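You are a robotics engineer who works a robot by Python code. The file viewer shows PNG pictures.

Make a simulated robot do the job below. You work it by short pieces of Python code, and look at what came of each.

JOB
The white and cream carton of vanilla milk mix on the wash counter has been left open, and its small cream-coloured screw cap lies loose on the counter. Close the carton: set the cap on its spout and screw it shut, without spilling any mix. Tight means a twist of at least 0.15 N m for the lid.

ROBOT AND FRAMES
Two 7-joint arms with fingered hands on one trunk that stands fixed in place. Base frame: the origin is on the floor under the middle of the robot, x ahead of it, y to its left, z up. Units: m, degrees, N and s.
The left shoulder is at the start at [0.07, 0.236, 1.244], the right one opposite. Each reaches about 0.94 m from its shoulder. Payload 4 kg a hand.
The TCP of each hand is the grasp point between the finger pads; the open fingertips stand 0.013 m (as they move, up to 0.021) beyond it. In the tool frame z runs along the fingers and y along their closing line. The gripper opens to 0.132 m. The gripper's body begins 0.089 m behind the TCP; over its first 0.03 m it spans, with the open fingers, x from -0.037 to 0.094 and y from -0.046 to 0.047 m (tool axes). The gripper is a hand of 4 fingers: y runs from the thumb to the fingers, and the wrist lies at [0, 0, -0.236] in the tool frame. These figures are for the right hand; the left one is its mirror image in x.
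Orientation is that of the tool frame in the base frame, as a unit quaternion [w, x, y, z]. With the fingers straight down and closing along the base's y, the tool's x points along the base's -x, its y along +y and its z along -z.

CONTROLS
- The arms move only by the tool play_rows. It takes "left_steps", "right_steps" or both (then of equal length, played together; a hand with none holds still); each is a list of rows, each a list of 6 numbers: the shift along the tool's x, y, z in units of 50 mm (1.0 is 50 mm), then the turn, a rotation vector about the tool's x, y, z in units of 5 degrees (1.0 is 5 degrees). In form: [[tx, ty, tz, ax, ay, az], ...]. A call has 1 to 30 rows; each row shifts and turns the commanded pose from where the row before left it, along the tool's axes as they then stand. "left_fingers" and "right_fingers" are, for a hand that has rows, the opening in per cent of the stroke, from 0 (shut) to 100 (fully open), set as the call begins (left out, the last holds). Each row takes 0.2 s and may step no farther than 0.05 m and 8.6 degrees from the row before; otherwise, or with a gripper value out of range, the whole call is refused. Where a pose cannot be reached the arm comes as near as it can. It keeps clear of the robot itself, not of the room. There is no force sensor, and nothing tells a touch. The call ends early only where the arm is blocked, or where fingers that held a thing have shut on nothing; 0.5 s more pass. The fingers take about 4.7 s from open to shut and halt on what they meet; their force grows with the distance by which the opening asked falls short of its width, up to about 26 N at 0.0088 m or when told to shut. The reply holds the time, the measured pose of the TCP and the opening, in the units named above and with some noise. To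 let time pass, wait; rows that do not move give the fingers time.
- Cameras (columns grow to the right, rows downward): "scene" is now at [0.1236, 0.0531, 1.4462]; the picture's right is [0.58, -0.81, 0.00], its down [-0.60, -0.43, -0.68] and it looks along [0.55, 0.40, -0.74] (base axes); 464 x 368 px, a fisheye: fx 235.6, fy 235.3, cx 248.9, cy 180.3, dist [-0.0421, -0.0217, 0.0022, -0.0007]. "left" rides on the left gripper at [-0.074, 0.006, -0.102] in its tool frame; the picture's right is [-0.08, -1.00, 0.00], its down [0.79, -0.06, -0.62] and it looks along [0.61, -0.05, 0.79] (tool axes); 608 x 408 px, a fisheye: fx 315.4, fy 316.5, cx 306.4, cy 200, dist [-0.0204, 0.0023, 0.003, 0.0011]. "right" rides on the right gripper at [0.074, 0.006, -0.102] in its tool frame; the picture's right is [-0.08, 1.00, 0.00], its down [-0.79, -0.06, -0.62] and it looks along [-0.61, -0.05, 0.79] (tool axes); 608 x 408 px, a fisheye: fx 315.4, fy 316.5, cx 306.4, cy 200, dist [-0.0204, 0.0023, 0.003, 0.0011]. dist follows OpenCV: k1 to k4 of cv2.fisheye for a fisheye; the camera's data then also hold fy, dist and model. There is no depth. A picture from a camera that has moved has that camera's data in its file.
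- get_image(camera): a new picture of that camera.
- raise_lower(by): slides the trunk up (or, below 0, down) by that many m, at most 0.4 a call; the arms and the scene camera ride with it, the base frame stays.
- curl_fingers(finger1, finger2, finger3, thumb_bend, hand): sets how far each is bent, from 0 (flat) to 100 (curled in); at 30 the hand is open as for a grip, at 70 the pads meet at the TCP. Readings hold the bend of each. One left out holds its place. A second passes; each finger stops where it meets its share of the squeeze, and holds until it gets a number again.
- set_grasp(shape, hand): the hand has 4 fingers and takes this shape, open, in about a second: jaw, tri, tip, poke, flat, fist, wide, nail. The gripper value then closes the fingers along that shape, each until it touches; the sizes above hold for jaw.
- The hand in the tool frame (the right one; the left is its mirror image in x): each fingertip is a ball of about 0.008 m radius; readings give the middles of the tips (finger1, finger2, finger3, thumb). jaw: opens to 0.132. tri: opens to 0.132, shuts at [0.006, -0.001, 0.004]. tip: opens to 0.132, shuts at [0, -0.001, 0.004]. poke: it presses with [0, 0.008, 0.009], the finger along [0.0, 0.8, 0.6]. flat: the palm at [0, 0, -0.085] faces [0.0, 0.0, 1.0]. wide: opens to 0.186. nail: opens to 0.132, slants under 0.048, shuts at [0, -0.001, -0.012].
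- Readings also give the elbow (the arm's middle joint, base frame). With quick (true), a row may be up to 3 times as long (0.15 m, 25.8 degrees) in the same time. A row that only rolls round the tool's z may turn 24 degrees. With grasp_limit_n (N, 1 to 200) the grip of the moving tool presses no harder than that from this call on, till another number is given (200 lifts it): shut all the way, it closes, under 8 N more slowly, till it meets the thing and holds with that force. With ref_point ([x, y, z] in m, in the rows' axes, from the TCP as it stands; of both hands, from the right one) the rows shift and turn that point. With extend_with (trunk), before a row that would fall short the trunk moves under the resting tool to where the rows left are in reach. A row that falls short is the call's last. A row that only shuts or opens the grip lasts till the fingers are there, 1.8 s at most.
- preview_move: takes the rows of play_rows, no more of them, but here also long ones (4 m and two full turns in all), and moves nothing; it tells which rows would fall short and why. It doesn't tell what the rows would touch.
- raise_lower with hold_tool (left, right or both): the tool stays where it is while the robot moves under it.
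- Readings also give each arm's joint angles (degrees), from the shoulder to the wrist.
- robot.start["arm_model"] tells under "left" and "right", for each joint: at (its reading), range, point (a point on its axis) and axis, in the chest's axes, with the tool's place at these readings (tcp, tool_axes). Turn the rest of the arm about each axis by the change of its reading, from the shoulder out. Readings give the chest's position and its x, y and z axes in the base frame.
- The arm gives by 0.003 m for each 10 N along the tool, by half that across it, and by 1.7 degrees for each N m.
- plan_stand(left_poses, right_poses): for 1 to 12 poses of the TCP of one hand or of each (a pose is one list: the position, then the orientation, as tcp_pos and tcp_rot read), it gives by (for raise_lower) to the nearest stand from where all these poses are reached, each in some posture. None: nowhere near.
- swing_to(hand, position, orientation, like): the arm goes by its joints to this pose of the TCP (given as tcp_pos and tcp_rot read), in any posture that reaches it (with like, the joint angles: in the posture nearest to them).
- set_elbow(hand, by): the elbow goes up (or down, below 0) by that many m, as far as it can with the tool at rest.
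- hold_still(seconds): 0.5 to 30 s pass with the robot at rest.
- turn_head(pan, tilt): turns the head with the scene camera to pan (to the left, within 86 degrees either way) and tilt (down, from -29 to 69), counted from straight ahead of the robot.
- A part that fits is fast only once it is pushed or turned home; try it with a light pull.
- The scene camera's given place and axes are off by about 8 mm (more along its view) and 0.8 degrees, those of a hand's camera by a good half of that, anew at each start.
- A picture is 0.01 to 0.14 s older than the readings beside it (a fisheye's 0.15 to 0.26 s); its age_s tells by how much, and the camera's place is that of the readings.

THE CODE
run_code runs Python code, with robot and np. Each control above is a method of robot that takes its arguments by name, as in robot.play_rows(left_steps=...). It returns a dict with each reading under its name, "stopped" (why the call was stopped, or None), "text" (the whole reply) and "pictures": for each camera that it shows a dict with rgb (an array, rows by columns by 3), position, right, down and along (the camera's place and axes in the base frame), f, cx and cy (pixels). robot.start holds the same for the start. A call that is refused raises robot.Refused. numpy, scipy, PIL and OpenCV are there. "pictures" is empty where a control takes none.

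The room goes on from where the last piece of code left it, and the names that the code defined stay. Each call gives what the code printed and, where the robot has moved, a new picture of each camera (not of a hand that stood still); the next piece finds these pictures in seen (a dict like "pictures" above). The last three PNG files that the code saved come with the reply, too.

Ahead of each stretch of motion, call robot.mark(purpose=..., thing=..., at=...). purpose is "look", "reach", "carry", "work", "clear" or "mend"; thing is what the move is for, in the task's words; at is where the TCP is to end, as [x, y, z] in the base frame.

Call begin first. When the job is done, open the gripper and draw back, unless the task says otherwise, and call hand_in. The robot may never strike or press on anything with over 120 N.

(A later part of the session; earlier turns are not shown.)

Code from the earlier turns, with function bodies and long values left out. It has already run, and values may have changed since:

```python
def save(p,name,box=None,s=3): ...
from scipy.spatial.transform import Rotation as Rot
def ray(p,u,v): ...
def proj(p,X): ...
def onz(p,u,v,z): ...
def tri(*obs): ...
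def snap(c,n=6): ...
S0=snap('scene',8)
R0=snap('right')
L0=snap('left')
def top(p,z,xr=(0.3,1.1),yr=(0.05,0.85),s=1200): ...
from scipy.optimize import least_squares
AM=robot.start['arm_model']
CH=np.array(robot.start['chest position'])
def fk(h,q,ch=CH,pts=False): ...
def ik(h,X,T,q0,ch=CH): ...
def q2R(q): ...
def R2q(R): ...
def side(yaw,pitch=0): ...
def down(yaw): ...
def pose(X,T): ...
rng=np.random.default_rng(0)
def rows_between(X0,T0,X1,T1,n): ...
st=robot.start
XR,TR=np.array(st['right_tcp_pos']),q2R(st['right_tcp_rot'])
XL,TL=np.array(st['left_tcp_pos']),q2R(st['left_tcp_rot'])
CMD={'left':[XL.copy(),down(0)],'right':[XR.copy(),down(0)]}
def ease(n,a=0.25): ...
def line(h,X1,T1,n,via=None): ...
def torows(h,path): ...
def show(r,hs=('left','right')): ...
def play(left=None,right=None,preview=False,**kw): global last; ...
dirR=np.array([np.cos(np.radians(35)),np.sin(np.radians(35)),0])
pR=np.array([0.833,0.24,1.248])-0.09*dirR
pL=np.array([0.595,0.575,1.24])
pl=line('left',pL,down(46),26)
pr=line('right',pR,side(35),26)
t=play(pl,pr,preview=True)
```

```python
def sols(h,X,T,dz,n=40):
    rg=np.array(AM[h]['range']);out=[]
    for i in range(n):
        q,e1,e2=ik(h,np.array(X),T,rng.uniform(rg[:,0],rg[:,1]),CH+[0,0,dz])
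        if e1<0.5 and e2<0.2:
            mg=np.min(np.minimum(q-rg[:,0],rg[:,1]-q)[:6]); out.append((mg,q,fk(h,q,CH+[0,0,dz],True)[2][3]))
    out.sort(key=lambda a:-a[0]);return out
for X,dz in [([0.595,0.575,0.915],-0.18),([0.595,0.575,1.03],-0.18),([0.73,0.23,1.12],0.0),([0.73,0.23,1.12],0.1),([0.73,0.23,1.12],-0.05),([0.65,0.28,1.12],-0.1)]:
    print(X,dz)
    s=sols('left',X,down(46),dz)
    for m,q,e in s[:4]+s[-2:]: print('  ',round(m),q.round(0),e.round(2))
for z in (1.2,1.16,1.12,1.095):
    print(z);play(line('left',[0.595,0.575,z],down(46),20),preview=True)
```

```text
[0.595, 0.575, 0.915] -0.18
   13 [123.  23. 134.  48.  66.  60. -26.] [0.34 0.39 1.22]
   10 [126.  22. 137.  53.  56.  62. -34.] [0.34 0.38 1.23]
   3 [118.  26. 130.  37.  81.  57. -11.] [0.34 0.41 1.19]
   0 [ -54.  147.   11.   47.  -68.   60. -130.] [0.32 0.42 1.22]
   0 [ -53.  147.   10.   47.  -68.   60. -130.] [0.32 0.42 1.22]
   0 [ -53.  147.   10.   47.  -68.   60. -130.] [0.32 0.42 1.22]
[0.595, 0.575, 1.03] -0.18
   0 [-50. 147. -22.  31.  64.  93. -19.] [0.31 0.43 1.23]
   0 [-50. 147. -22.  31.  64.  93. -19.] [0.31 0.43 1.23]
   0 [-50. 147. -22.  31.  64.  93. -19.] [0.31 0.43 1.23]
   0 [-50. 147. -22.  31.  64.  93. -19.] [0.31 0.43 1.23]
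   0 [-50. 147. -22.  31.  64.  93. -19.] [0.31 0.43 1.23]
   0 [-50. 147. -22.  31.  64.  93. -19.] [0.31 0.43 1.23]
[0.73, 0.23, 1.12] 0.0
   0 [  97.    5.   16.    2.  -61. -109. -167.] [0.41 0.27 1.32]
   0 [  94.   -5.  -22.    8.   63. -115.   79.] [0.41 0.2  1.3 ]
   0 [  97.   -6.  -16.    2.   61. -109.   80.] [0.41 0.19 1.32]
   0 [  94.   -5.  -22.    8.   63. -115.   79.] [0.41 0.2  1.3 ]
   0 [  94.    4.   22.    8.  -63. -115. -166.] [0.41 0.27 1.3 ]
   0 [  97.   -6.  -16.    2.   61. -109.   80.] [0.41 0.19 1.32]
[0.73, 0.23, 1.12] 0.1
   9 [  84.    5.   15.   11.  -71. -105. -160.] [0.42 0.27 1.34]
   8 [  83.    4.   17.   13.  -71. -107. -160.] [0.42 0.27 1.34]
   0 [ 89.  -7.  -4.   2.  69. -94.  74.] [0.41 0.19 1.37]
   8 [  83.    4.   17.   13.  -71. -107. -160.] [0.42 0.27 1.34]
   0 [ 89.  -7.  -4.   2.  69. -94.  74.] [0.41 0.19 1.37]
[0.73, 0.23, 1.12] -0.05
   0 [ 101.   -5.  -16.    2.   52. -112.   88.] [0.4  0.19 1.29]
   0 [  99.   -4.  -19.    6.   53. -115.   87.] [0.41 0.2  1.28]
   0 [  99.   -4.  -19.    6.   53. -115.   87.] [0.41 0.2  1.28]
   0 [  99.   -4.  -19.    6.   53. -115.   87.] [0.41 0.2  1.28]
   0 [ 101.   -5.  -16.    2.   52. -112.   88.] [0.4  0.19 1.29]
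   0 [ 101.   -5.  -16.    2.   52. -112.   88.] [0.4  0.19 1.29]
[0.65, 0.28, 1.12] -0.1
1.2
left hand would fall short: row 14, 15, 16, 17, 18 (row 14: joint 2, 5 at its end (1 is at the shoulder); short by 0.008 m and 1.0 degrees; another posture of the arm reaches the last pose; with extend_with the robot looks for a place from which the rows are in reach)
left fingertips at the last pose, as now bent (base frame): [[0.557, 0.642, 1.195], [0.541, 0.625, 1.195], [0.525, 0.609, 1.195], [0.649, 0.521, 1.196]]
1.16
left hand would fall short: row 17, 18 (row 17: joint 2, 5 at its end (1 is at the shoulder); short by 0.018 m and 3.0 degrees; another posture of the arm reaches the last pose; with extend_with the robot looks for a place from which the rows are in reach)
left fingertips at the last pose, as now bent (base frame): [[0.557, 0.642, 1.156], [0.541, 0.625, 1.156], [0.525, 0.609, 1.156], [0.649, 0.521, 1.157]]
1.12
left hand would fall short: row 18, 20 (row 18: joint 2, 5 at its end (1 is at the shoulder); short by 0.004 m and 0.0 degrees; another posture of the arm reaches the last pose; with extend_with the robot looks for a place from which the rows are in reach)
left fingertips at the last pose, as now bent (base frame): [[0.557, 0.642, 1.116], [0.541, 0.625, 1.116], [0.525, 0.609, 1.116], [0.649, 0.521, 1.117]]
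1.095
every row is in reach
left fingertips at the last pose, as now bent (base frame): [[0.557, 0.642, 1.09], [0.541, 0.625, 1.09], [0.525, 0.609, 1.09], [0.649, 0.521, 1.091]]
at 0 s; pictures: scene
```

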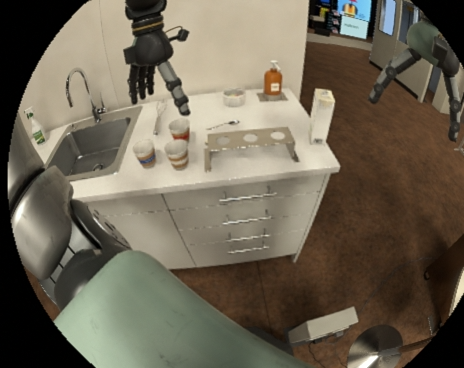

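```python
AX={h:np.array(AM[h]['axis'])/np.linalg.norm(AM[h]['axis'],axis=1)[:,None] for h in AM};PT={h:np.array(AM[h]['point']) for h in AM}
RG=np.array(AM['left']['range'])
def fkb(h,Q,dz=0):
    N=len(Q);R=np.tile(np.eye(3),(N,1,1));t=np.tile(CH+[0,0,dz],(N,1));P=np.zeros((N,7,3));A=np.zeros((N,7,3))
    for i in range(7):
        a=AX[h][i];p=PT[h][i];P[:,i]=R@p+t;A[:,i]=R@a
        Ri=Rot.from_rotvec(a[None]*np.radians(Q[:,i]-AM[h]['at'][i])[:,None]).as_matrix()
        t=t+np.einsum('nij,nj->ni',R,p-Ri@p);R=R@Ri
    return R@np.array(AM[h]['tcp'])+t,R@np.array(AM[h]['tool_axes']).T,P,A
def ikb(h,X,T,dz=0,Q=None,N=300,it=80):
    if Q is None: Q=rng.uniform(RG[:,0],RG[:,1],(N,7))
    Q=np.array(Q,float)
    for _ in range(it):
        x,t,P,A=fkb(h,Q,dz)
        e=np.c_[np.array(X)-x,0.2*Rot.from_matrix(T@t.transpose(0,2,1)).as_rotvec()]
        J=np.concatenate([np.cross(A,x[:,None]-P),0.2*A],2).transpose(0,2,1)
        dq=np.einsum('nji,nj->ni',J,np.linalg.solve(J@J.transpose(0,2,1)+1e-4*np.eye(6),e[...,None])[...,0])
        dq=np.degrees(dq);dq*=np.minimum(1,20/np.maximum(1e-9,np.abs(dq).max(1)))[:,None]
        Q+=dq;Q[:,6]=(Q[:,6]+180)%360-180;Q[:,:6]=np.clip(Q[:,:6],RG[:6,0],RG[:6,1])
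    ok=np.linalg.norm(e,axis=1)<5e-4
    mg=np.minimum(Q-RG[:,0],RG[:,1]-Q)[:,:6].min(1)
    o=np.argsort(-mg[ok]);return Q[ok][o],mg[ok][o],P[ok][o]
for xy in [(0.595,0.575),(0.73,0.23),(0.70,0.22),(0.66,0.26),(0.62,0.3),(0.55,0.36),(0.55,0.15)]:
  print(xy)
  for zr in (0.92,1.0,1.06,1.12,1.2,1.3):
    Q,mg,P=ikb('left',[*xy,zr],down(46))
    s=''
    for nm,m in [('flip',Q[:,1]>90),('up+',(Q[:,1]<=90)&(Q[:,5]>0)&(Q[:,2]>0)),('up-',(Q[:,1]<=90)&(Q[:,5]>0)&(Q[:,2]<0)),('dn',(Q[:,1]<=90)&(Q[:,5]<0))]:
        if m.any(): s+=f' | {nm} {mg[m][0]:.0f} {Q[m][0].round().astype(int).tolist()}'
    print('  ',zr,s)
```

```text
(0.595, 0.575)
   0.92  | flip 3 [-63, 143, 5, 60, -32, 48, -101] | up+ 17 [102, 20, 125, 47, 67, 34, -25] | up- 12 [104, 45, -135, 45, -71, 31, -133] | dn 2 [44, 24, 23, 64, 0, -113, 103]
   1.0  | flip 7 [-59, 140, 18, 54, -60, 48, -121] | up+ 19 [113, 20, 128, 51, 65, 45, -28] | up- 4 [112, 43, -138, 42, -80, 35, -139]
   1.06  | flip 4 [-61, 143, 27, 41, -80, 48, -139] | up+ 16 [120, 21, 131, 51, 65, 54, -28]
   1.12  | up+ 11 [124, 26, 136, 41, 73, 65, -17]
   1.2  | flip 6 [-60, 141, 0, 19, 74, 109, -5] | up+ 0 [113, 22, 145, 16, -75, 115, -151]
   1.3  | flip 1 [-53, 146, -4, 13, 42, 114, -35]
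(0.73, 0.23)
   0.92  | dn 19 [72, 4, 7, 21, -64, -96, -167]
   1.0  | dn 5 [79, -3, -20, 19, 69, -110, 75]
   1.06  | dn 1 [92, 6, 11, 3, -68, -102, -162]
   1.12  | dn 0 [94, 4, 22, 8, -63, -115, -166]
   1.2  | dn 1 [103, -4, -16, 4, 44, -114, 95]
   1.3 
(0.7, 0.22)
   0.92  | up+ 10 [100, -13, 132, 44, 68, 35, 12] | up- 15 [100, 10, -131, 44, -69, 35, -97] | dn 2 [50, -1, 0, 62, -1, -113, 138]
   1.0  | up+ 8 [110, -11, 139, 47, 69, 45, 10] | up- 10 [109, 9, -137, 46, -70, 44, -97]
   1.06  | up+ 5 [112, -7, 140, 38, 79, 50, 21] | up- 6 [113, 5, -141, 40, -77, 51, -104]
   1.12 
   1.2 
   1.3 
(0.66, 0.26)
   0.92  | up+ 7 [107, -16, 134, 66, 60, 31, -5] | up- 18 [105, 23, -128, 64, -66, 27, -92]
   1.0  | up+ 8 [117, -15, 138, 68, 62, 39, -6] | up- 5 [119, 19, -142, 69, -59, 40, -86]
   1.06  | up+ 9 [122, -14, 137, 65, 68, 44, -1] | up- 11 [121, 19, -136, 63, -72, 42, -95]
   1.12  | up+ 7 [125, -10, 137, 57, 77, 50, 8] | up- 4 [127, 14, -143, 59, -73, 52, -98]
   1.2 
   1.3 
(0.62, 0.3)
   0.92  | up+ 7 [113, -16, 136, 80, 54, 28, -18] | up- 17 [108, 33, -126, 76, -67, 20, -92]
   1.0  | flip 0 [-66, 146, 57, 76, -77, 24, -95] | up+ 5 [118, -18, 129, 79, 66, 31, -12] | up- 14 [119, 31, -133, 78, -69, 30, -91]
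   1.06  | up+ 9 [127, -14, 137, 79, 61, 42, -15] | up- 10 [126, 28, -137, 77, -71, 37, -92]
   1.12  | up+ 10 [131, -13, 135, 74, 69, 47, -8] | up- 5 [133, 24, -142, 73, -72, 46, -95]
   1.2  | up+ 5 [136, -6, 140, 63, 79, 59, 4] | up- 0 [136, 17, -146, 61, -84, 56, -110]
   1.3 
(0.55, 0.36)
   0.92  | flip 7 [-59, 137, 36, 95, -57, 20, -87] | up+ 10 [118, -13, 137, 96, 48, 23, -34] | up- 15 [113, 49, -128, 93, -69, 14, -92]
   1.0  | flip 11 [-51, 136, 40, 95, -67, 25, -90] | up+ 9 [127, -14, 135, 98, 52, 31, -34] | up- 12 [126, 46, -134, 94, -72, 23, -92]
   1.06  | flip 9 [-45, 138, 40, 93, -73, 31, -93] | up+ 10 [134, -13, 135, 97, 53, 39, -33] | up- 3 [129, 46, -128, 91, -81, 26, -96]
   1.12  | flip 6 [-39, 141, 38, 90, -76, 38, -96] | up+ 8 [135, -15, 127, 92, 66, 43, -25] | up- 5 [142, 39, -142, 90, -76, 38, -96]
   1.2  | up+ 13 [145, -10, 133, 85, 67, 56, -19] | up- 0 [147, 32, -145, 81, -84, 47, -106]
   1.3  | up+ 1 [152, 3, 146, 68, 77, 77, 1]
(0.55, 0.15)
   0.92  | up- 21 [111, 24, -124, 96, -63, 16, -64]
   1.0  | up- 20 [122, 24, -126, 98, -64, 26, -63]
   1.06  | up- 18 [131, 22, -129, 97, -64, 34, -63]
   1.12  | up- 16 [136, 20, -129, 94, -68, 41, -67]
   1.2  | up- 10 [147, 14, -137, 88, -65, 56, -71]
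   1.3  | up- 0 [151, 2, -146, 68, -84, 73, -98]
at 0 s; pictures: none, as the robot has not moved
```

```python
for xy in [(0.66,0.26),(0.62,0.3),(0.58,0.335),(0.55,0.36)]:
  for zr in (0.92,0.97,1.01,1.07):
    Q,mg,P=ikb('right',[*xy,zr],side(46))
    print(xy,zr,(mg[0].round(),Q[0].round(),P[0][3].round(2)) if len(Q) else None)
for zr in (0.8,0.85):
    Q,mg,P=ikb('left',[0.595,0.575,zr],down(46))
    for m in (Q[:,1]>90,(Q[:,1]<90)&(Q[:,2]>90)):
        print(zr,(mg[m][0].round(),Q[m][0].round()) if m.any() else None)
t=play(None,pr,preview=True)
if 'every row is in reach' in t:
    robot.mark(purpose='reach',thing='carton',at=[float(v) for v in pR])
    r=play(None,pr)
```

```text
(0.66, 0.26) 0.92 (np.float64(23.0), array([ 49.,   0., -91.,  63.,  28.,  -8., 144.]), array([ 0.33, -0.21,  1.02]))
(0.66, 0.26) 0.97 (np.float64(26.0), array([ 55.,   3., -92.,  72.,  26., -16., 147.]), array([ 0.35, -0.23,  1.04]))
(0.66, 0.26) 1.01 (np.float64(28.0), array([ 59.,   5., -92.,  77.,  24., -21., 149.]), array([ 0.37, -0.24,  1.06]))
(0.66, 0.26) 1.07 (np.float64(30.0), array([ 66.,   7., -92.,  84.,  20., -27., 154.]), array([ 0.39, -0.25,  1.1 ]))
(0.62, 0.3) 0.92 (np.float64(19.0), array([ 47.,  -4., -92.,  64.,  31., -12., 140.]), array([ 0.32, -0.18,  1.01]))
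(0.62, 0.3) 0.97 (np.float64(22.0), array([ 51.,  -1., -92.,  73.,  29., -19., 141.]), array([ 0.34, -0.2 ,  1.03]))
(0.62, 0.3) 1.01 (np.float64(23.0), array([ 56.,   0., -93.,  78.,  27., -25., 144.]), array([ 0.36, -0.21,  1.05]))
(0.62, 0.3) 1.07 (np.float64(25.0), array([ 64.,   2., -93.,  85.,  24., -32., 150.]), array([ 0.38, -0.22,  1.09]))
(0.58, 0.335) 0.92 (np.float64(15.0), array([ 43.,  -8., -91.,  64.,  33., -14., 134.]), array([ 0.3 , -0.16,  0.99]))
(0.58, 0.335) 0.97 (np.float64(17.0), array([ 49.,  -6., -94.,  73.,  33., -23., 138.]), array([ 0.33, -0.17,  1.02]))
(0.58, 0.335) 1.01 (np.float64(18.0), array([ 54.,  -5., -95.,  78.,  31., -29., 140.]), array([ 0.35, -0.18,  1.04]))
(0.58, 0.335) 1.07 (np.float64(20.0), array([ 61.,  -3., -94.,  85.,  28., -36., 144.]), array([ 0.37, -0.19,  1.08]))
(0.55, 0.36) 0.92 (np.float64(12.0), array([ 40., -11., -92.,  64.,  35., -15., 131.]), array([ 0.28, -0.14,  0.99]))
(0.55, 0.36) 0.97 (np.float64(14.0), array([ 47.,  -9., -95.,  72.,  35., -24., 134.]), array([ 0.31, -0.15,  1.01]))
(0.55, 0.36) 1.01 (np.float64(15.0), array([ 51.,  -8., -94.,  78.,  34., -30., 135.]), array([ 0.33, -0.15,  1.03]))
(0.55, 0.36) 1.07 (np.float64(16.0), array([ 59.,  -7., -95.,  84.,  31., -39., 140.]), array([ 0.36, -0.16,  1.07]))
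0.8 None
0.8 (np.float64(17.0), array([ 84.,  26., 130.,  29.,  65.,  29., -17.]))
0.85 None
0.85 (np.float64(19.0), array([ 92.,  22., 127.,  40.,  65.,  30., -22.]))
every row is in reach
right fingertips at the last pose, as now bent (base frame): [[0.805, 0.128, 1.273], [0.805, 0.128, 1.25], [0.805, 0.128, 1.227], [0.719, 0.25, 1.25]]
t 6.4 stopped None chest [0.0041, 0.0028, 1.2427]
left [0.3504 0.4361 1.2369] err mm [ 0.1 -0.4 -0.2] deg [-0.11  0.11  0.11] open 0.1321 [30.0, 30.0, 30.0, 30.0] 
   q [11.8, 145.4, 1.6, 114.3, -76.4, 55.6, -153.8] elbow [0.0433, 0.4321, 1.5313] 
   tips [[-0.0231, 0.0746, 0.0049], [0.0, 0.0737, 0.0053], [0.0225, 0.0741, 0.0051], [0.0003, -0.0763, 0.004]]
right [0.7571 0.1865 1.2505] err mm [-2.2 -1.9  2.5] deg [-0.18  0.03 -0.1 ] open 0.1318 [30.0, 30.0, 30.0, 30.0] 
   q [67.6, 6.1, -58.2, 83.9, -5.6, -37.7, 147.2] elbow [0.3992, -0.2459, 1.1257] 
   tips [[0.0227, 0.0739, 0.0057], [-0.0003, 0.0747, 0.0048], [-0.0225, 0.074, 0.0049], [0.0002, -0.0751, 0.0045]]
at 6 s; pictures: scene, right
```

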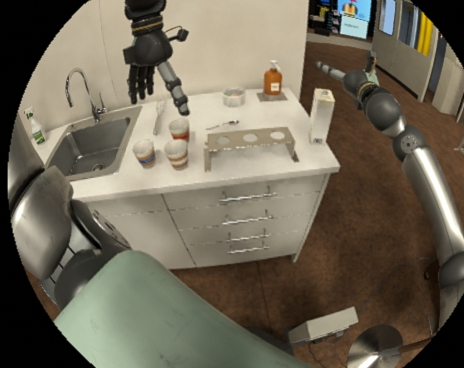

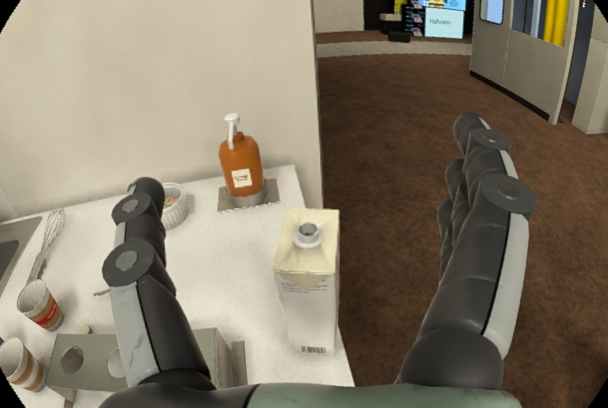

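```python
R1=snap('right');S1=snap('scene')
save(R1,'a.png',(250,195,370,365),8)
save(R1,'b.png',(0,270,160,408),8)
print(R1['position'],R1['along'])
```

```text
[0.6779 0.1228 1.3248] [ 0.6175  0.489  -0.6161]
at 6 s; pictures: a.png, b.png
```

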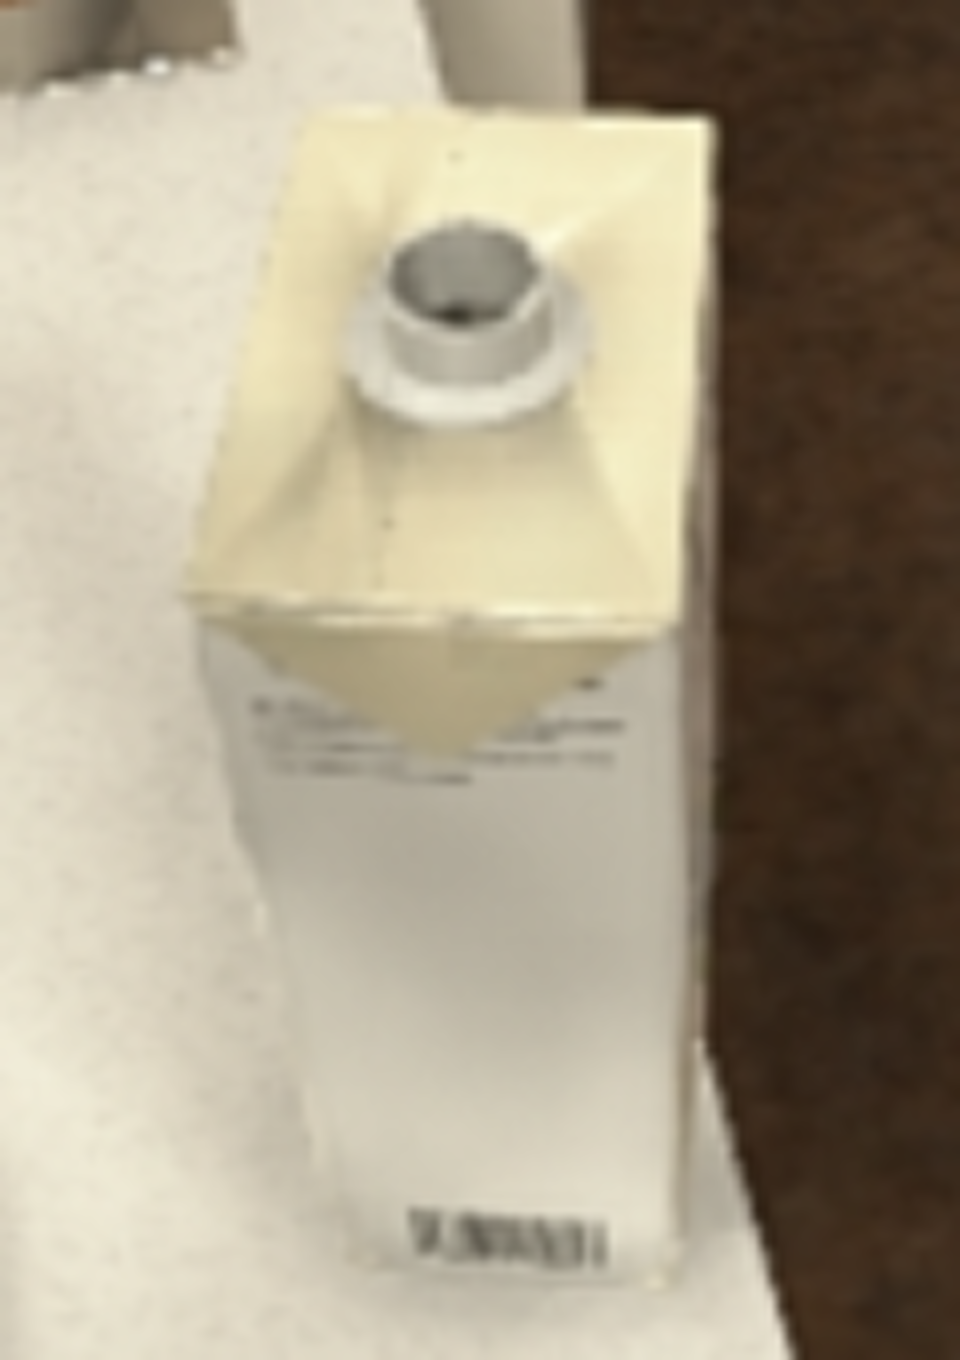

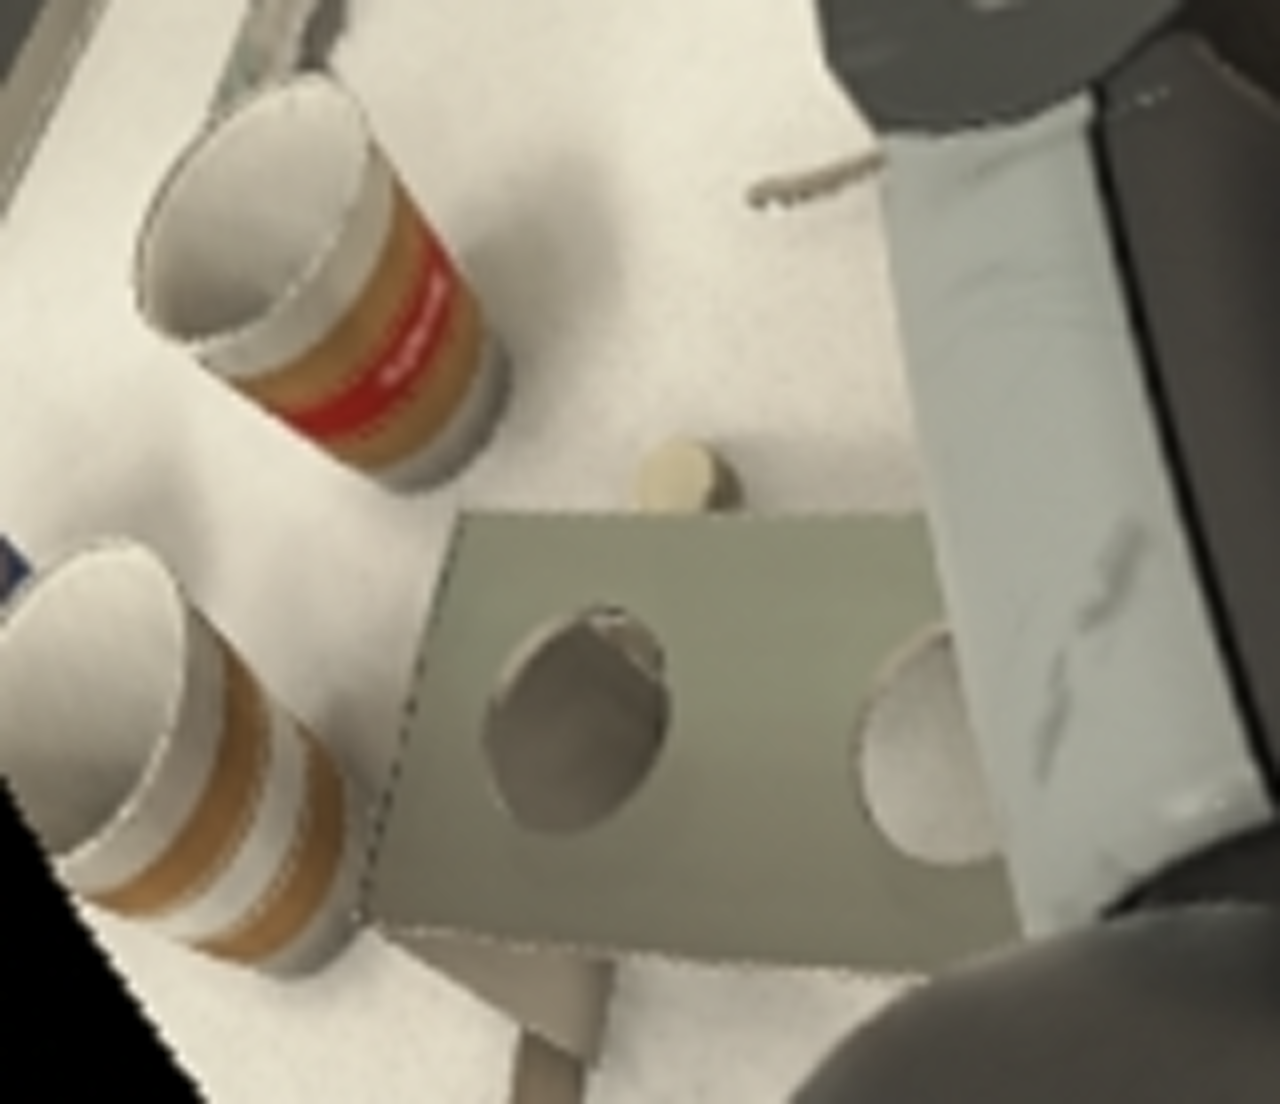

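```python
def px(box,s,u,v): return (box[0]+(u+.5)/s-.5,box[1]+(v+.5)/s-.5)
A=lambda u,v:(R1,*px((250,195),8,u,v)); B=lambda u,v:(R1,*px((0,270),8,u,v)); C=lambda u,v:(S0,*px((190,70),9,u,v)); D=lambda u,v:(R0,*px((520,40),10,u,v))
print('spout',tri(A(467,275),C(1216,203)))
print('FarL',tri(A(305,110),C(1128,166)));print('FarR',tri(A(716,120),C(1272,180)))
print('NearR',tri(A(680,628),C(1305,280)));print('NearL',tri(A(185,598),C(1162,265)))
print('barcode',tri(A(508,1238),C(1152,638),(R0,430.5,203)))
print('standBL',tri(B(461,511),C(160,577),D(652,662)));print('standFL',tri(B(357,922),D(520,320)))
print('standBR',tri((R1,216.5,328),C(880,512)))
print('spoon',tri(B(752,200),D(620,912),C(150,535)))
print('cap',onz(*B(677,480),0.915))
robot.mark(purpose='reach',thing='carton',at=[float(pR[0]),float(pR[1]),1.068])
r=robot.raise_lower(by=-0.18)
for h in CMD: CMD[h][0]=CMD[h][0]+[0,0,-0.18]
show(r)
```

```text
spout (array([0.85  , 0.2603, 1.117 ]), [0.00035968375541039815, 0.00035968375541060204])
FarL (array([0.873 , 0.3047, 1.1086]), [0.000671408177320877, 0.0006714081773210368])
FarR (array([0.89  , 0.2499, 1.1171]), [0.000397957910773906, 0.0003979579107737666])
NearR (array([0.8202, 0.2126, 1.1129]), [6.242133187038231e-05, 6.242133187044602e-05])
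NearL (array([0.7968, 0.2615, 1.1097]), [0.0010009260487638034, 0.0010009260487637223])
barcode (array([0.8142, 0.2388, 0.9345]), [0.0038252695907282676, 0.0013441294960103633, 0.004964436473102086])
standBL (array([0.5599, 0.5366, 0.9837]), [0.002319112223754566, 0.003177510289795418, 0.005276276185742316])
standFL (array([0.4991, 0.465 , 0.9896]), [0.003194675088210219, 0.0031946750882104716])
standBR (array([0.749 , 0.3397, 0.9891]), [0.00011826236546777815, 0.00011826236546776782])
spoon (array([0.6471, 0.6368, 0.9137]), [0.0024883468826328576, 0.005471484263264238, 0.0031633499168661457])
cap [0.5891 0.5805 0.915 ]
t 9.2 stopped None chest [0.0032, 0.002, 1.0653]
left [0.3509 0.4376 1.0567] err mm [ 0.6  1.1 -0.4] deg [-0.11  0.11  0.11] open 0.1321 [30.0, 30.0, 30.0, 30.0] 
   q [11.7, 145.4, 1.4, 114.3, -76.2, 55.5, -153.7] elbow [0.0423, 0.432, 1.3508] 
   tips [[-0.0231, 0.0746, 0.0049], [0.0, 0.0737, 0.0053], [0.0225, 0.0741, 0.0051], [0.0003, -0.0763, 0.004]]
right [0.7573 0.1863 1.0714] err mm [-2.  -2.1  3.4] deg [-0.26  0.   -0.03] open 0.1318 [30.0, 30.0, 30.0, 30.0] 
   q [67.5, 6.1, -58.3, 83.7, -5.5, -37.5, 147.1] elbow [0.3985, -0.2475, 0.9468] 
   tips [[0.0227, 0.0739, 0.0057], [-0.0003, 0.0747, 0.0048], [-0.0225, 0.074, 0.0049], [0.0002, -0.0751, 0.0045]]
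at 9 s; pictures: scene, right, left
```

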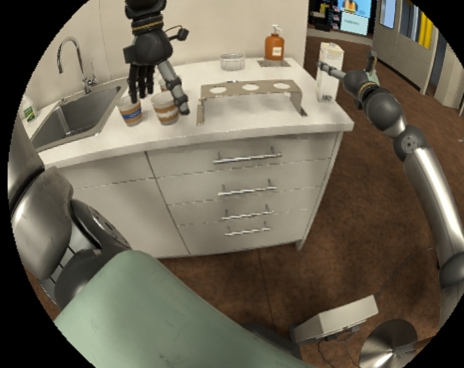

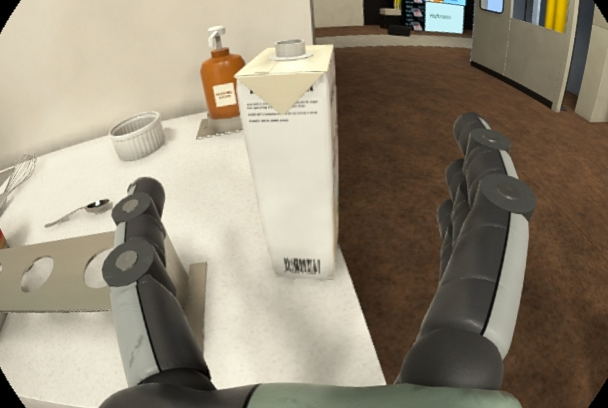

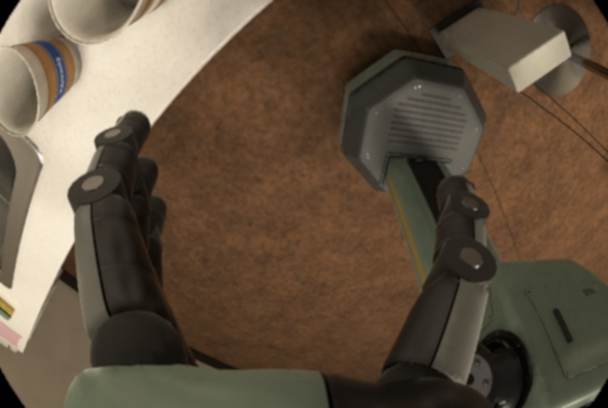

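```python
R2=snap('right');S2=snap('scene');L2=snap('left')
save(R2,'a.png',(220,25,350,135),10)
save(R2,'b.png',(150,210,400,408),5)
save(S2,'c.png',(180,30,370,160),8)
```

```text
at 9 s; pictures: a.png, b.png, c.png
```

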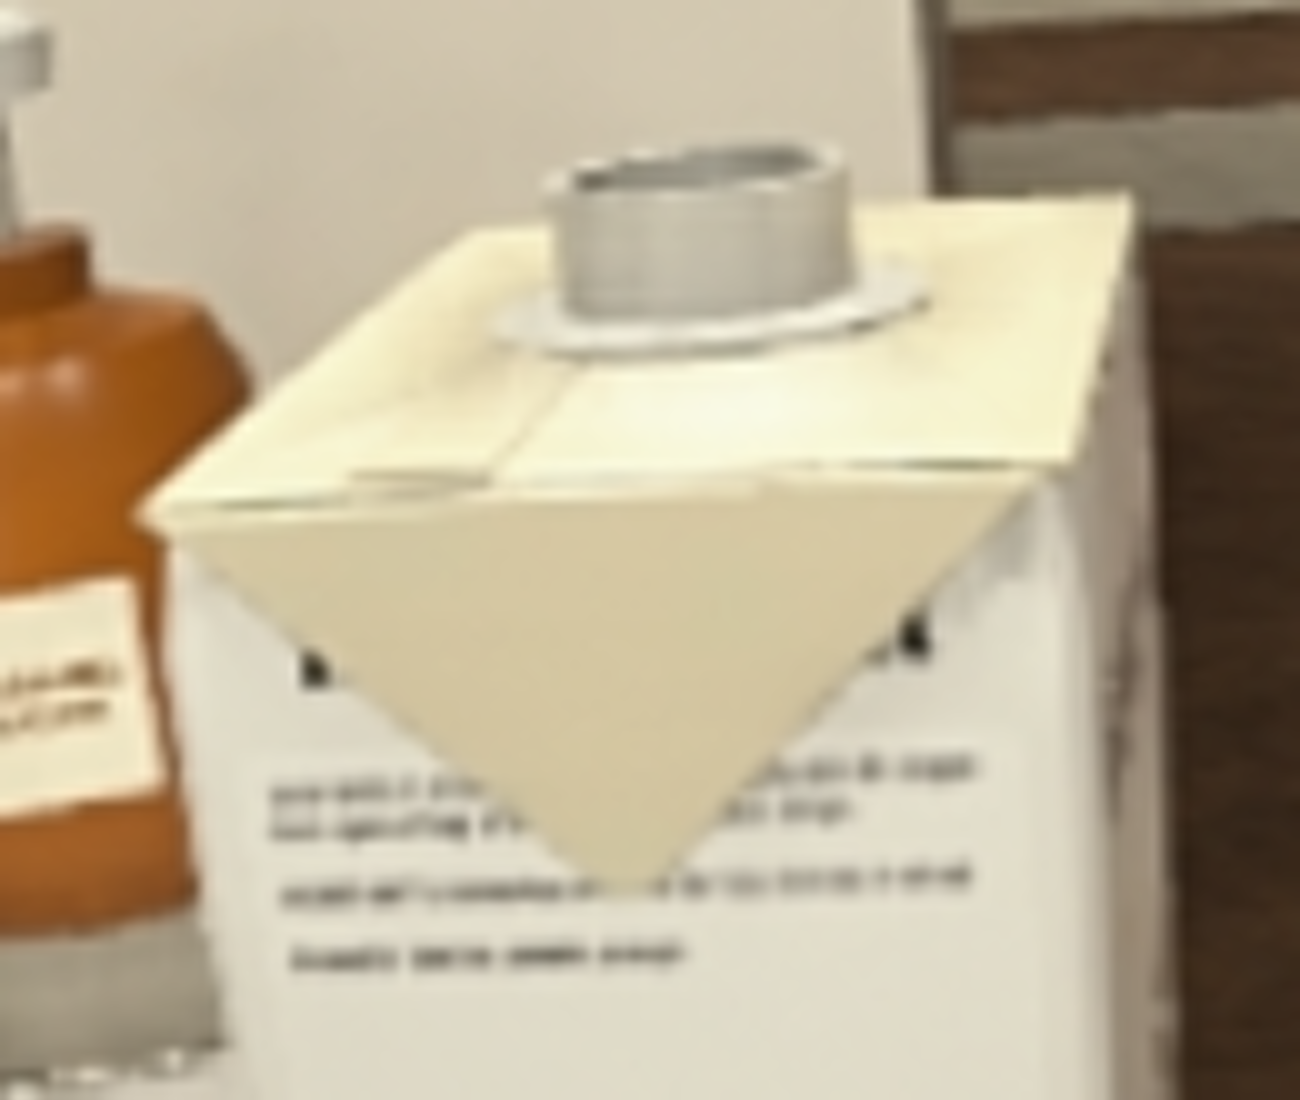

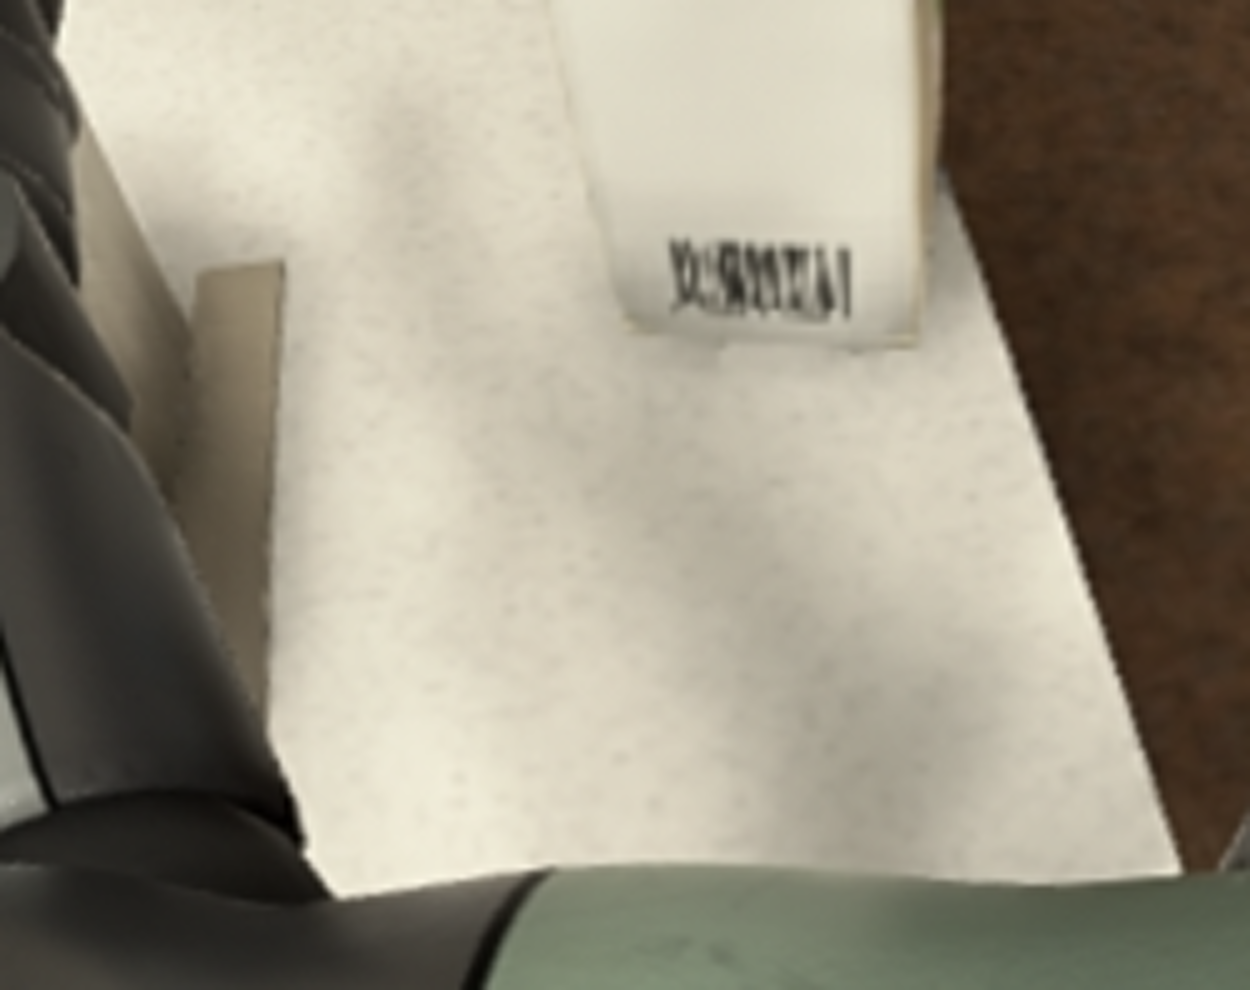

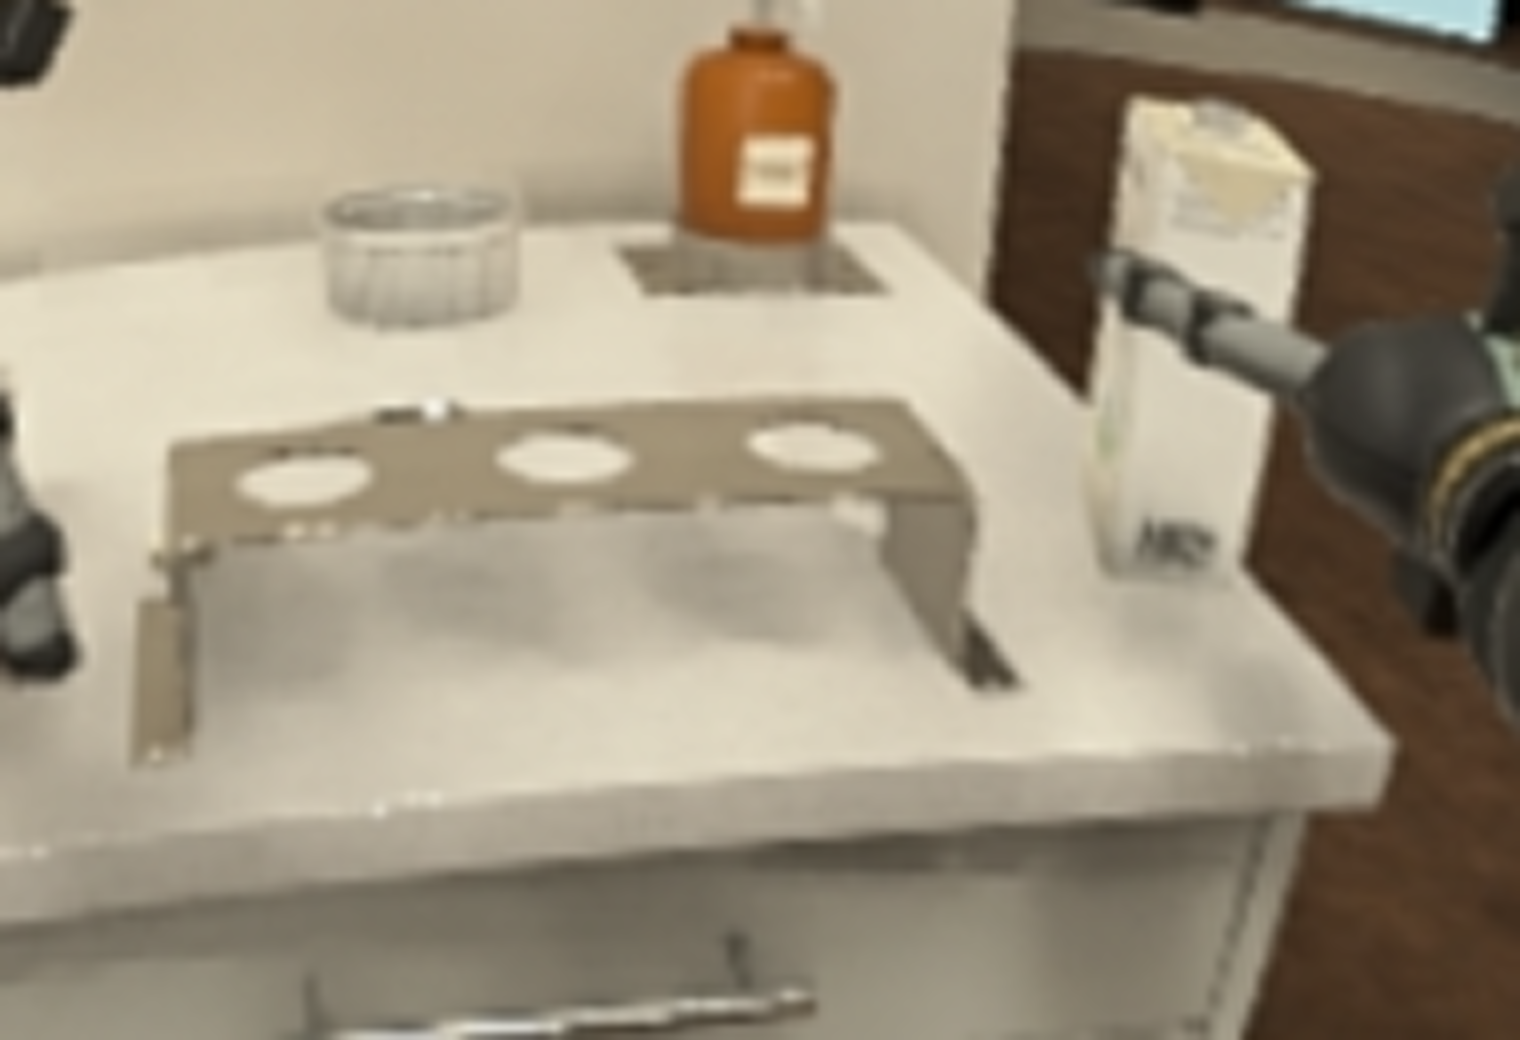

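```python
for p in (S0,S1,S2):p['cam']='scene'
for p in (R0,R1,R2):p['cam']='right'
for p in (L0,L2):p['cam']='left'
E=lambda u,v:(R2,*px((220,25),10,u,v));F=lambda u,v:(R2,*px((150,210),5,u,v));G=lambda u,v:(S2,*px((180,30),8,u,v));H=lambda u,v:(R0,*px((360,0),4,u,v))
OBS={'spout':[A(467,275),C(1216,203),E(697,171),G(1222,106)],
'FarL':[A(305,110),C(1128,166),E(473,234),G(1130,97)],
'FarR':[A(716,120),C(1272,180),E(1135,194)],
'NearR':[A(680,628),C(1305,280),E(1072,464),G(1314,174)],
'NearL':[A(185,598),C(1162,265),E(136,514)],
'flap':[A(443,762),E(628,900)],
'barcode':[A(508,1238),C(1152,638),H(283,813),F(762,279),G(1176,543)],
'standBL':[B(461,511),C(160,577),D(652,662),G(170,443)],
'standFL':[B(357,922),D(520,320)],
'standBR':[(R1,216.5,328),C(880,512),G(905,398)],
'hole1':[B(577,720),C(296,634),D(445,648),G(305,480)],
'hole2':[C(545,608),D(134,935),G(565,457),(R2,37.3,274)],
'hole3':[C(790,590),G(812,446)],
'spoon':[B(752,200),D(620,912),C(150,535),(R2,45.5,225.5)],
'corner':[C(1354,868),G(1396,742),H(75,716)],
'footFL':[C(135,920),G(133,766),D(318,82)],
'footBR':[F(284,259),(R1,244.7,341.5)],
'footFR':[C(985,825),G(1022,686),H(340,590)],
}
CAL={c:np.zeros(6) for c in('scene','right','left')}
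def cal(p,c=None):
    c=CAL[p['cam']] if c is None else c
    M=np.column_stack([p['right'],p['down'],p['along']]);M2=M@Rot.from_rotvec(c[3:]).as_matrix()
    q=dict(p);q['position']=p['position']+M@c[:3];q['right'],q['down'],q['along']=M2.T;return q
PTS={};FIX=[]
def bundle(verbose=True):
    names=list(OBS);cams=list(CAL)
    x0=np.r_[np.concatenate([CAL[c] for c in cams]),np.concatenate([tri(*OBS[n])[0] for n in names])]
    def f(x):
        cs={c:x[6*i:6*i+6] for i,c in enumerate(cams)};out=[]
        for i,n in enumerate(names):
            for p,u,v in OBS[n]: out+=list((proj(cal(p,cs[p['cam']]),x[18+3*i:21+3*i])-[u,v])/0.6)
        for p,u,v,X,s in FIX: out+=list((proj(cal(p,cs[p['cam']]),X)-[u,v])/s)
        for c in cams:
            k=1 if c=='scene' else .55
            out+=list(cs[c][:3]/(k*np.array([.005,.005,.008])))+list(cs[c][3:]/np.radians(.6*k))
        return np.array(out)
    r=least_squares(f,x0,loss='soft_l1',f_scale=1.5,x_scale=0.01)
    for i,c in enumerate(cams): CAL[c]=r.x[6*i:6*i+6];print(c,(CAL[c][:3]*1000).round(1),np.degrees(CAL[c][3:]).round(2))
    for i,n in enumerate(names):
        PTS[n]=r.x[18+3*i:21+3*i]
        if verbose: print(n,PTS[n],[round(float(np.linalg.norm(proj(cal(p),PTS[n])-[u,v])),1) for p,u,v in OBS[n]])
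bundle()
```

```text
scene [-0.8  0.2 10.1] [ 0.01 -0.04  0.22]
right [ 1.6 -0.2 -3.7] [0.21 0.19 0.05]
left [0. 0. 0.] [ 0. -0. -0.]
spout [0.857  0.2631 1.1116] [0.4, 1.0, 0.2, 0.3]
FarL [0.8834 0.3099 1.1001] [0.1, 0.4, 0.2, 0.1]
FarR [0.9094 0.258  1.1009] [0.4, 0.4, 0.4]
NearR [0.8305 0.2162 1.1001] [0.5, 0.7, 0.2, 0.3]
NearL [0.8037 0.2673 1.1004] [0.2, 0.6, 0.2]
flap [0.8157 0.2411 1.073 ] [0.2, 0.1]
barcode [0.8175 0.2419 0.9281] [0.3, 0.5, 0.5, 0.4, 0.5]
standBL [0.5586 0.5385 0.9841] [0.3, 0.2, 0.3, 0.1]
standFL [0.4959 0.4731 0.9856] [0.2, 0.3]
standBR [0.7515 0.342  0.9837] [0.1, 0.3, 0.4]
hole1 [0.5606 0.4735 0.9842] [0.4, 0.2, 0.4, 0.4]
hole2 [0.6249 0.4101 0.9812] [0.4, 0.4, 0.4, 0.4]
hole3 [0.6827 0.3435 0.9852] [0.0, 0.0]
spoon [0.6482 0.6435 0.9099] [0.8, 0.2, 0.4, 0.5]
corner [0.7592 0.1266 0.9116] [0.4, 0.2, 0.1]
footFL [0.4706 0.4796 0.9099] [0.1, 0.1, 0.1]
footBR [0.7759 0.335  0.9153] [0.1, 0.1]
footFR [0.6933 0.2573 0.911 ] [0.6, 0.4, 0.4]
at 9 s; pictures: none, as the robot has not moved
```

```python
Z=0.910
U=PTS['standBR']-PTS['standBL'];U[2]=0;U/=np.linalg.norm(U);N=np.array([-U[1],U[0],0]);print(U,N,np.degrees(np.arctan2(N[1],N[0])))
def oz(o,z): return onz(cal(o[0]),o[1],o[2],z)
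def un(X): return np.array([X@U,X@N]).round(4)
for n in('standBL','standFL','standBR','corner','footFL','footFR','footBR','spout'):print(n,un(PTS[n]))
print('edge',[un(oz(o,Z)) for o in (G(425,798),G(30,852),G(1245,748),C(430,970),C(1240,877))])
print('stand front',[un(oz(o,.984)) for o in (G(310,532),G(575,510),G(965,492),C(310,712),C(780,662),C(920,652),(R2,60,309.5))])
print('spout dia',np.linalg.norm(oz(A(383,275),1.1116)-oz(A(551,275),1.1116)),np.linalg.norm(oz(A(345,335),1.102)-oz(A(594,335),1.102)))
cap0=oz(B(677,480),.921);print('cap',cap0,un(cap0))
CART=np.array([0.857,0.263,1.068])
d28=np.array([np.cos(np.radians(28)),np.sin(np.radians(28)),0])
gR=CART-0.004*d28
pr=line('right',gR,side(29),10,via=gR-0.05*d28)
play(None,pr,preview=True)
Q,mg,P=ikb('right',gR,side(29),-0.18);print(Q[:2],mg[:2])
```

```text
[ 0.7004 -0.7137  0.    ] [0.7137 0.7004 0.    ] 44.462554393495424
standBL [0.007  0.7759]
standFL [0.0097 0.6853]
standBR [0.2823 0.7759]
corner [0.4414 0.6305]
footFL [-0.0127  0.6718]
footFR [0.302  0.6751]
footBR [0.3044 0.7884]
spout [0.4125 0.7959]
edge [array([0.0836, 0.6328]), array([-0.0456,  0.629 ]), array([0.3758, 0.6312]), array([0.0882, 0.6309]), array([0.3917, 0.6321])]
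stand front [array([0.0546, 0.6872]), array([0.1412, 0.6867]), array([0.2775, 0.6895]), array([0.0568, 0.6865]), array([0.2197, 0.6884]), array([0.2707, 0.6876]), array([0.2012, 0.6884])]
spout dia 0.02109794535145444 0.03184432365094319
cap [0.5917 0.574  0.921 ] [0.0048 0.8243]
every row is in reach
right fingertips at the last pose, as now bent (base frame): [[0.893, 0.197, 1.093], [0.893, 0.197, 1.07], [0.893, 0.197, 1.047], [0.82, 0.327, 1.07]]
[[ 90.1062 -16.0995 -89.5842  34.4027  -0.3708 -21.499  179.7628]
 [ 89.8246 -16.1025 -88.835   34.4029  -0.2858 -21.5033 178.8649]] [6.9005 6.8975]
at 9 s; pictures: scene
```

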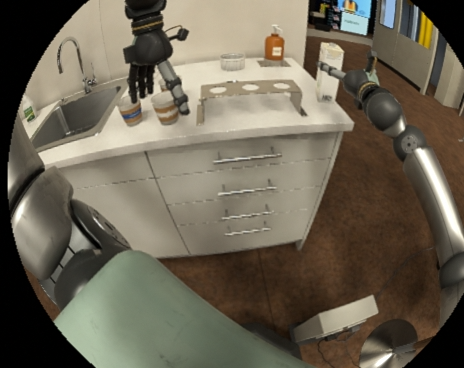

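```python
gR=CART-0.003*d28+[0.001,0.001,-0.002]
robot.mark(purpose='reach',thing='carton',at=[float(v) for v in gR])
r=play(None,line('right',gR,side(28.5),10,via=gR-0.05*d28),right_fingers=66)
```

```text
t 11.4 stopped None chest [0.0024, 0.0017, 1.064]
left [0.3512 0.4367 1.0555] err mm [ 0.9  0.2 -1.6] deg [-0.11  0.11  0.11] open 0.1321 [30.0, 30.0, 30.0, 30.0] 
   q [11.8, 145.5, 1.6, 114.4, -76.2, 55.5, -153.6] elbow [0.0423, 0.432, 1.3508] 
   tips [[-0.0231, 0.0746, 0.0049], [0.0, 0.0737, 0.0053], [0.0225, 0.0741, 0.0051], [0.0003, -0.0763, 0.004]]
right [0.8537 0.2611 1.0688] err mm [-1.7 -1.5  2.8] deg [-0.04  0.16  0.16] open 0.0854 [44.0, 44.0, 44.0, 45.0] 
   q [78.9, -17.5, -59.8, 37.9, 2.9, -22.9, 144.0] elbow [0.3901, -0.104, 1.0178] 
   tips [[0.0227, 0.0506, 0.005], [-0.0001, 0.0512, 0.0061], [-0.0225, 0.051, 0.005], [-0.0005, -0.0534, 0.0039]]
at 11 s; pictures: scene, right
```

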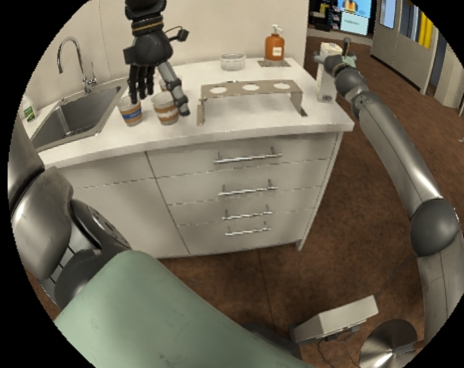

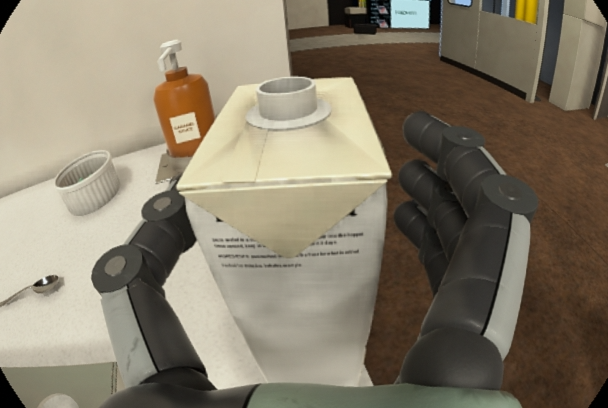

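```python
_snap=snap
def snap(c,n=6):
    rs=[robot.get_image(camera=c) for _ in range(n)];ps=[r['pictures'][c] for r in rs]
    p=dict(ps[-1]); p['rgb']=np.mean([q['rgb'].astype(float) for q in ps],0).round().astype(np.uint8)
    for k in('position','right','down','along'): p[k]=np.mean([q[k] for q in ps],0)
    p['cam']=c;p['r']={k:v for k,v in rs[-1].items() if k!='pictures'}
    return p
R3=snap('right');print(R3['r'].keys())
save(R3,'a.png',(165,60,405,270),6)
for n in('spout','FarL','FarR','NearL','NearR','flap'):print(n,(proj(cal(R3),PTS[n])-[165,60]+.5)*6-.5)
```

```text
dict_keys(['stopped', 'text', 'taken'])
spout [746.5944 174.3684]
FarL [453.1619 173.8949]
FarR [1143.6753  115.9416]
NearL [ 82.4255 817.416 ]
NearR [1408.1385  748.6991]
flap [ 778.8872 1239.609 ]
at 11 s; pictures: a.png
```

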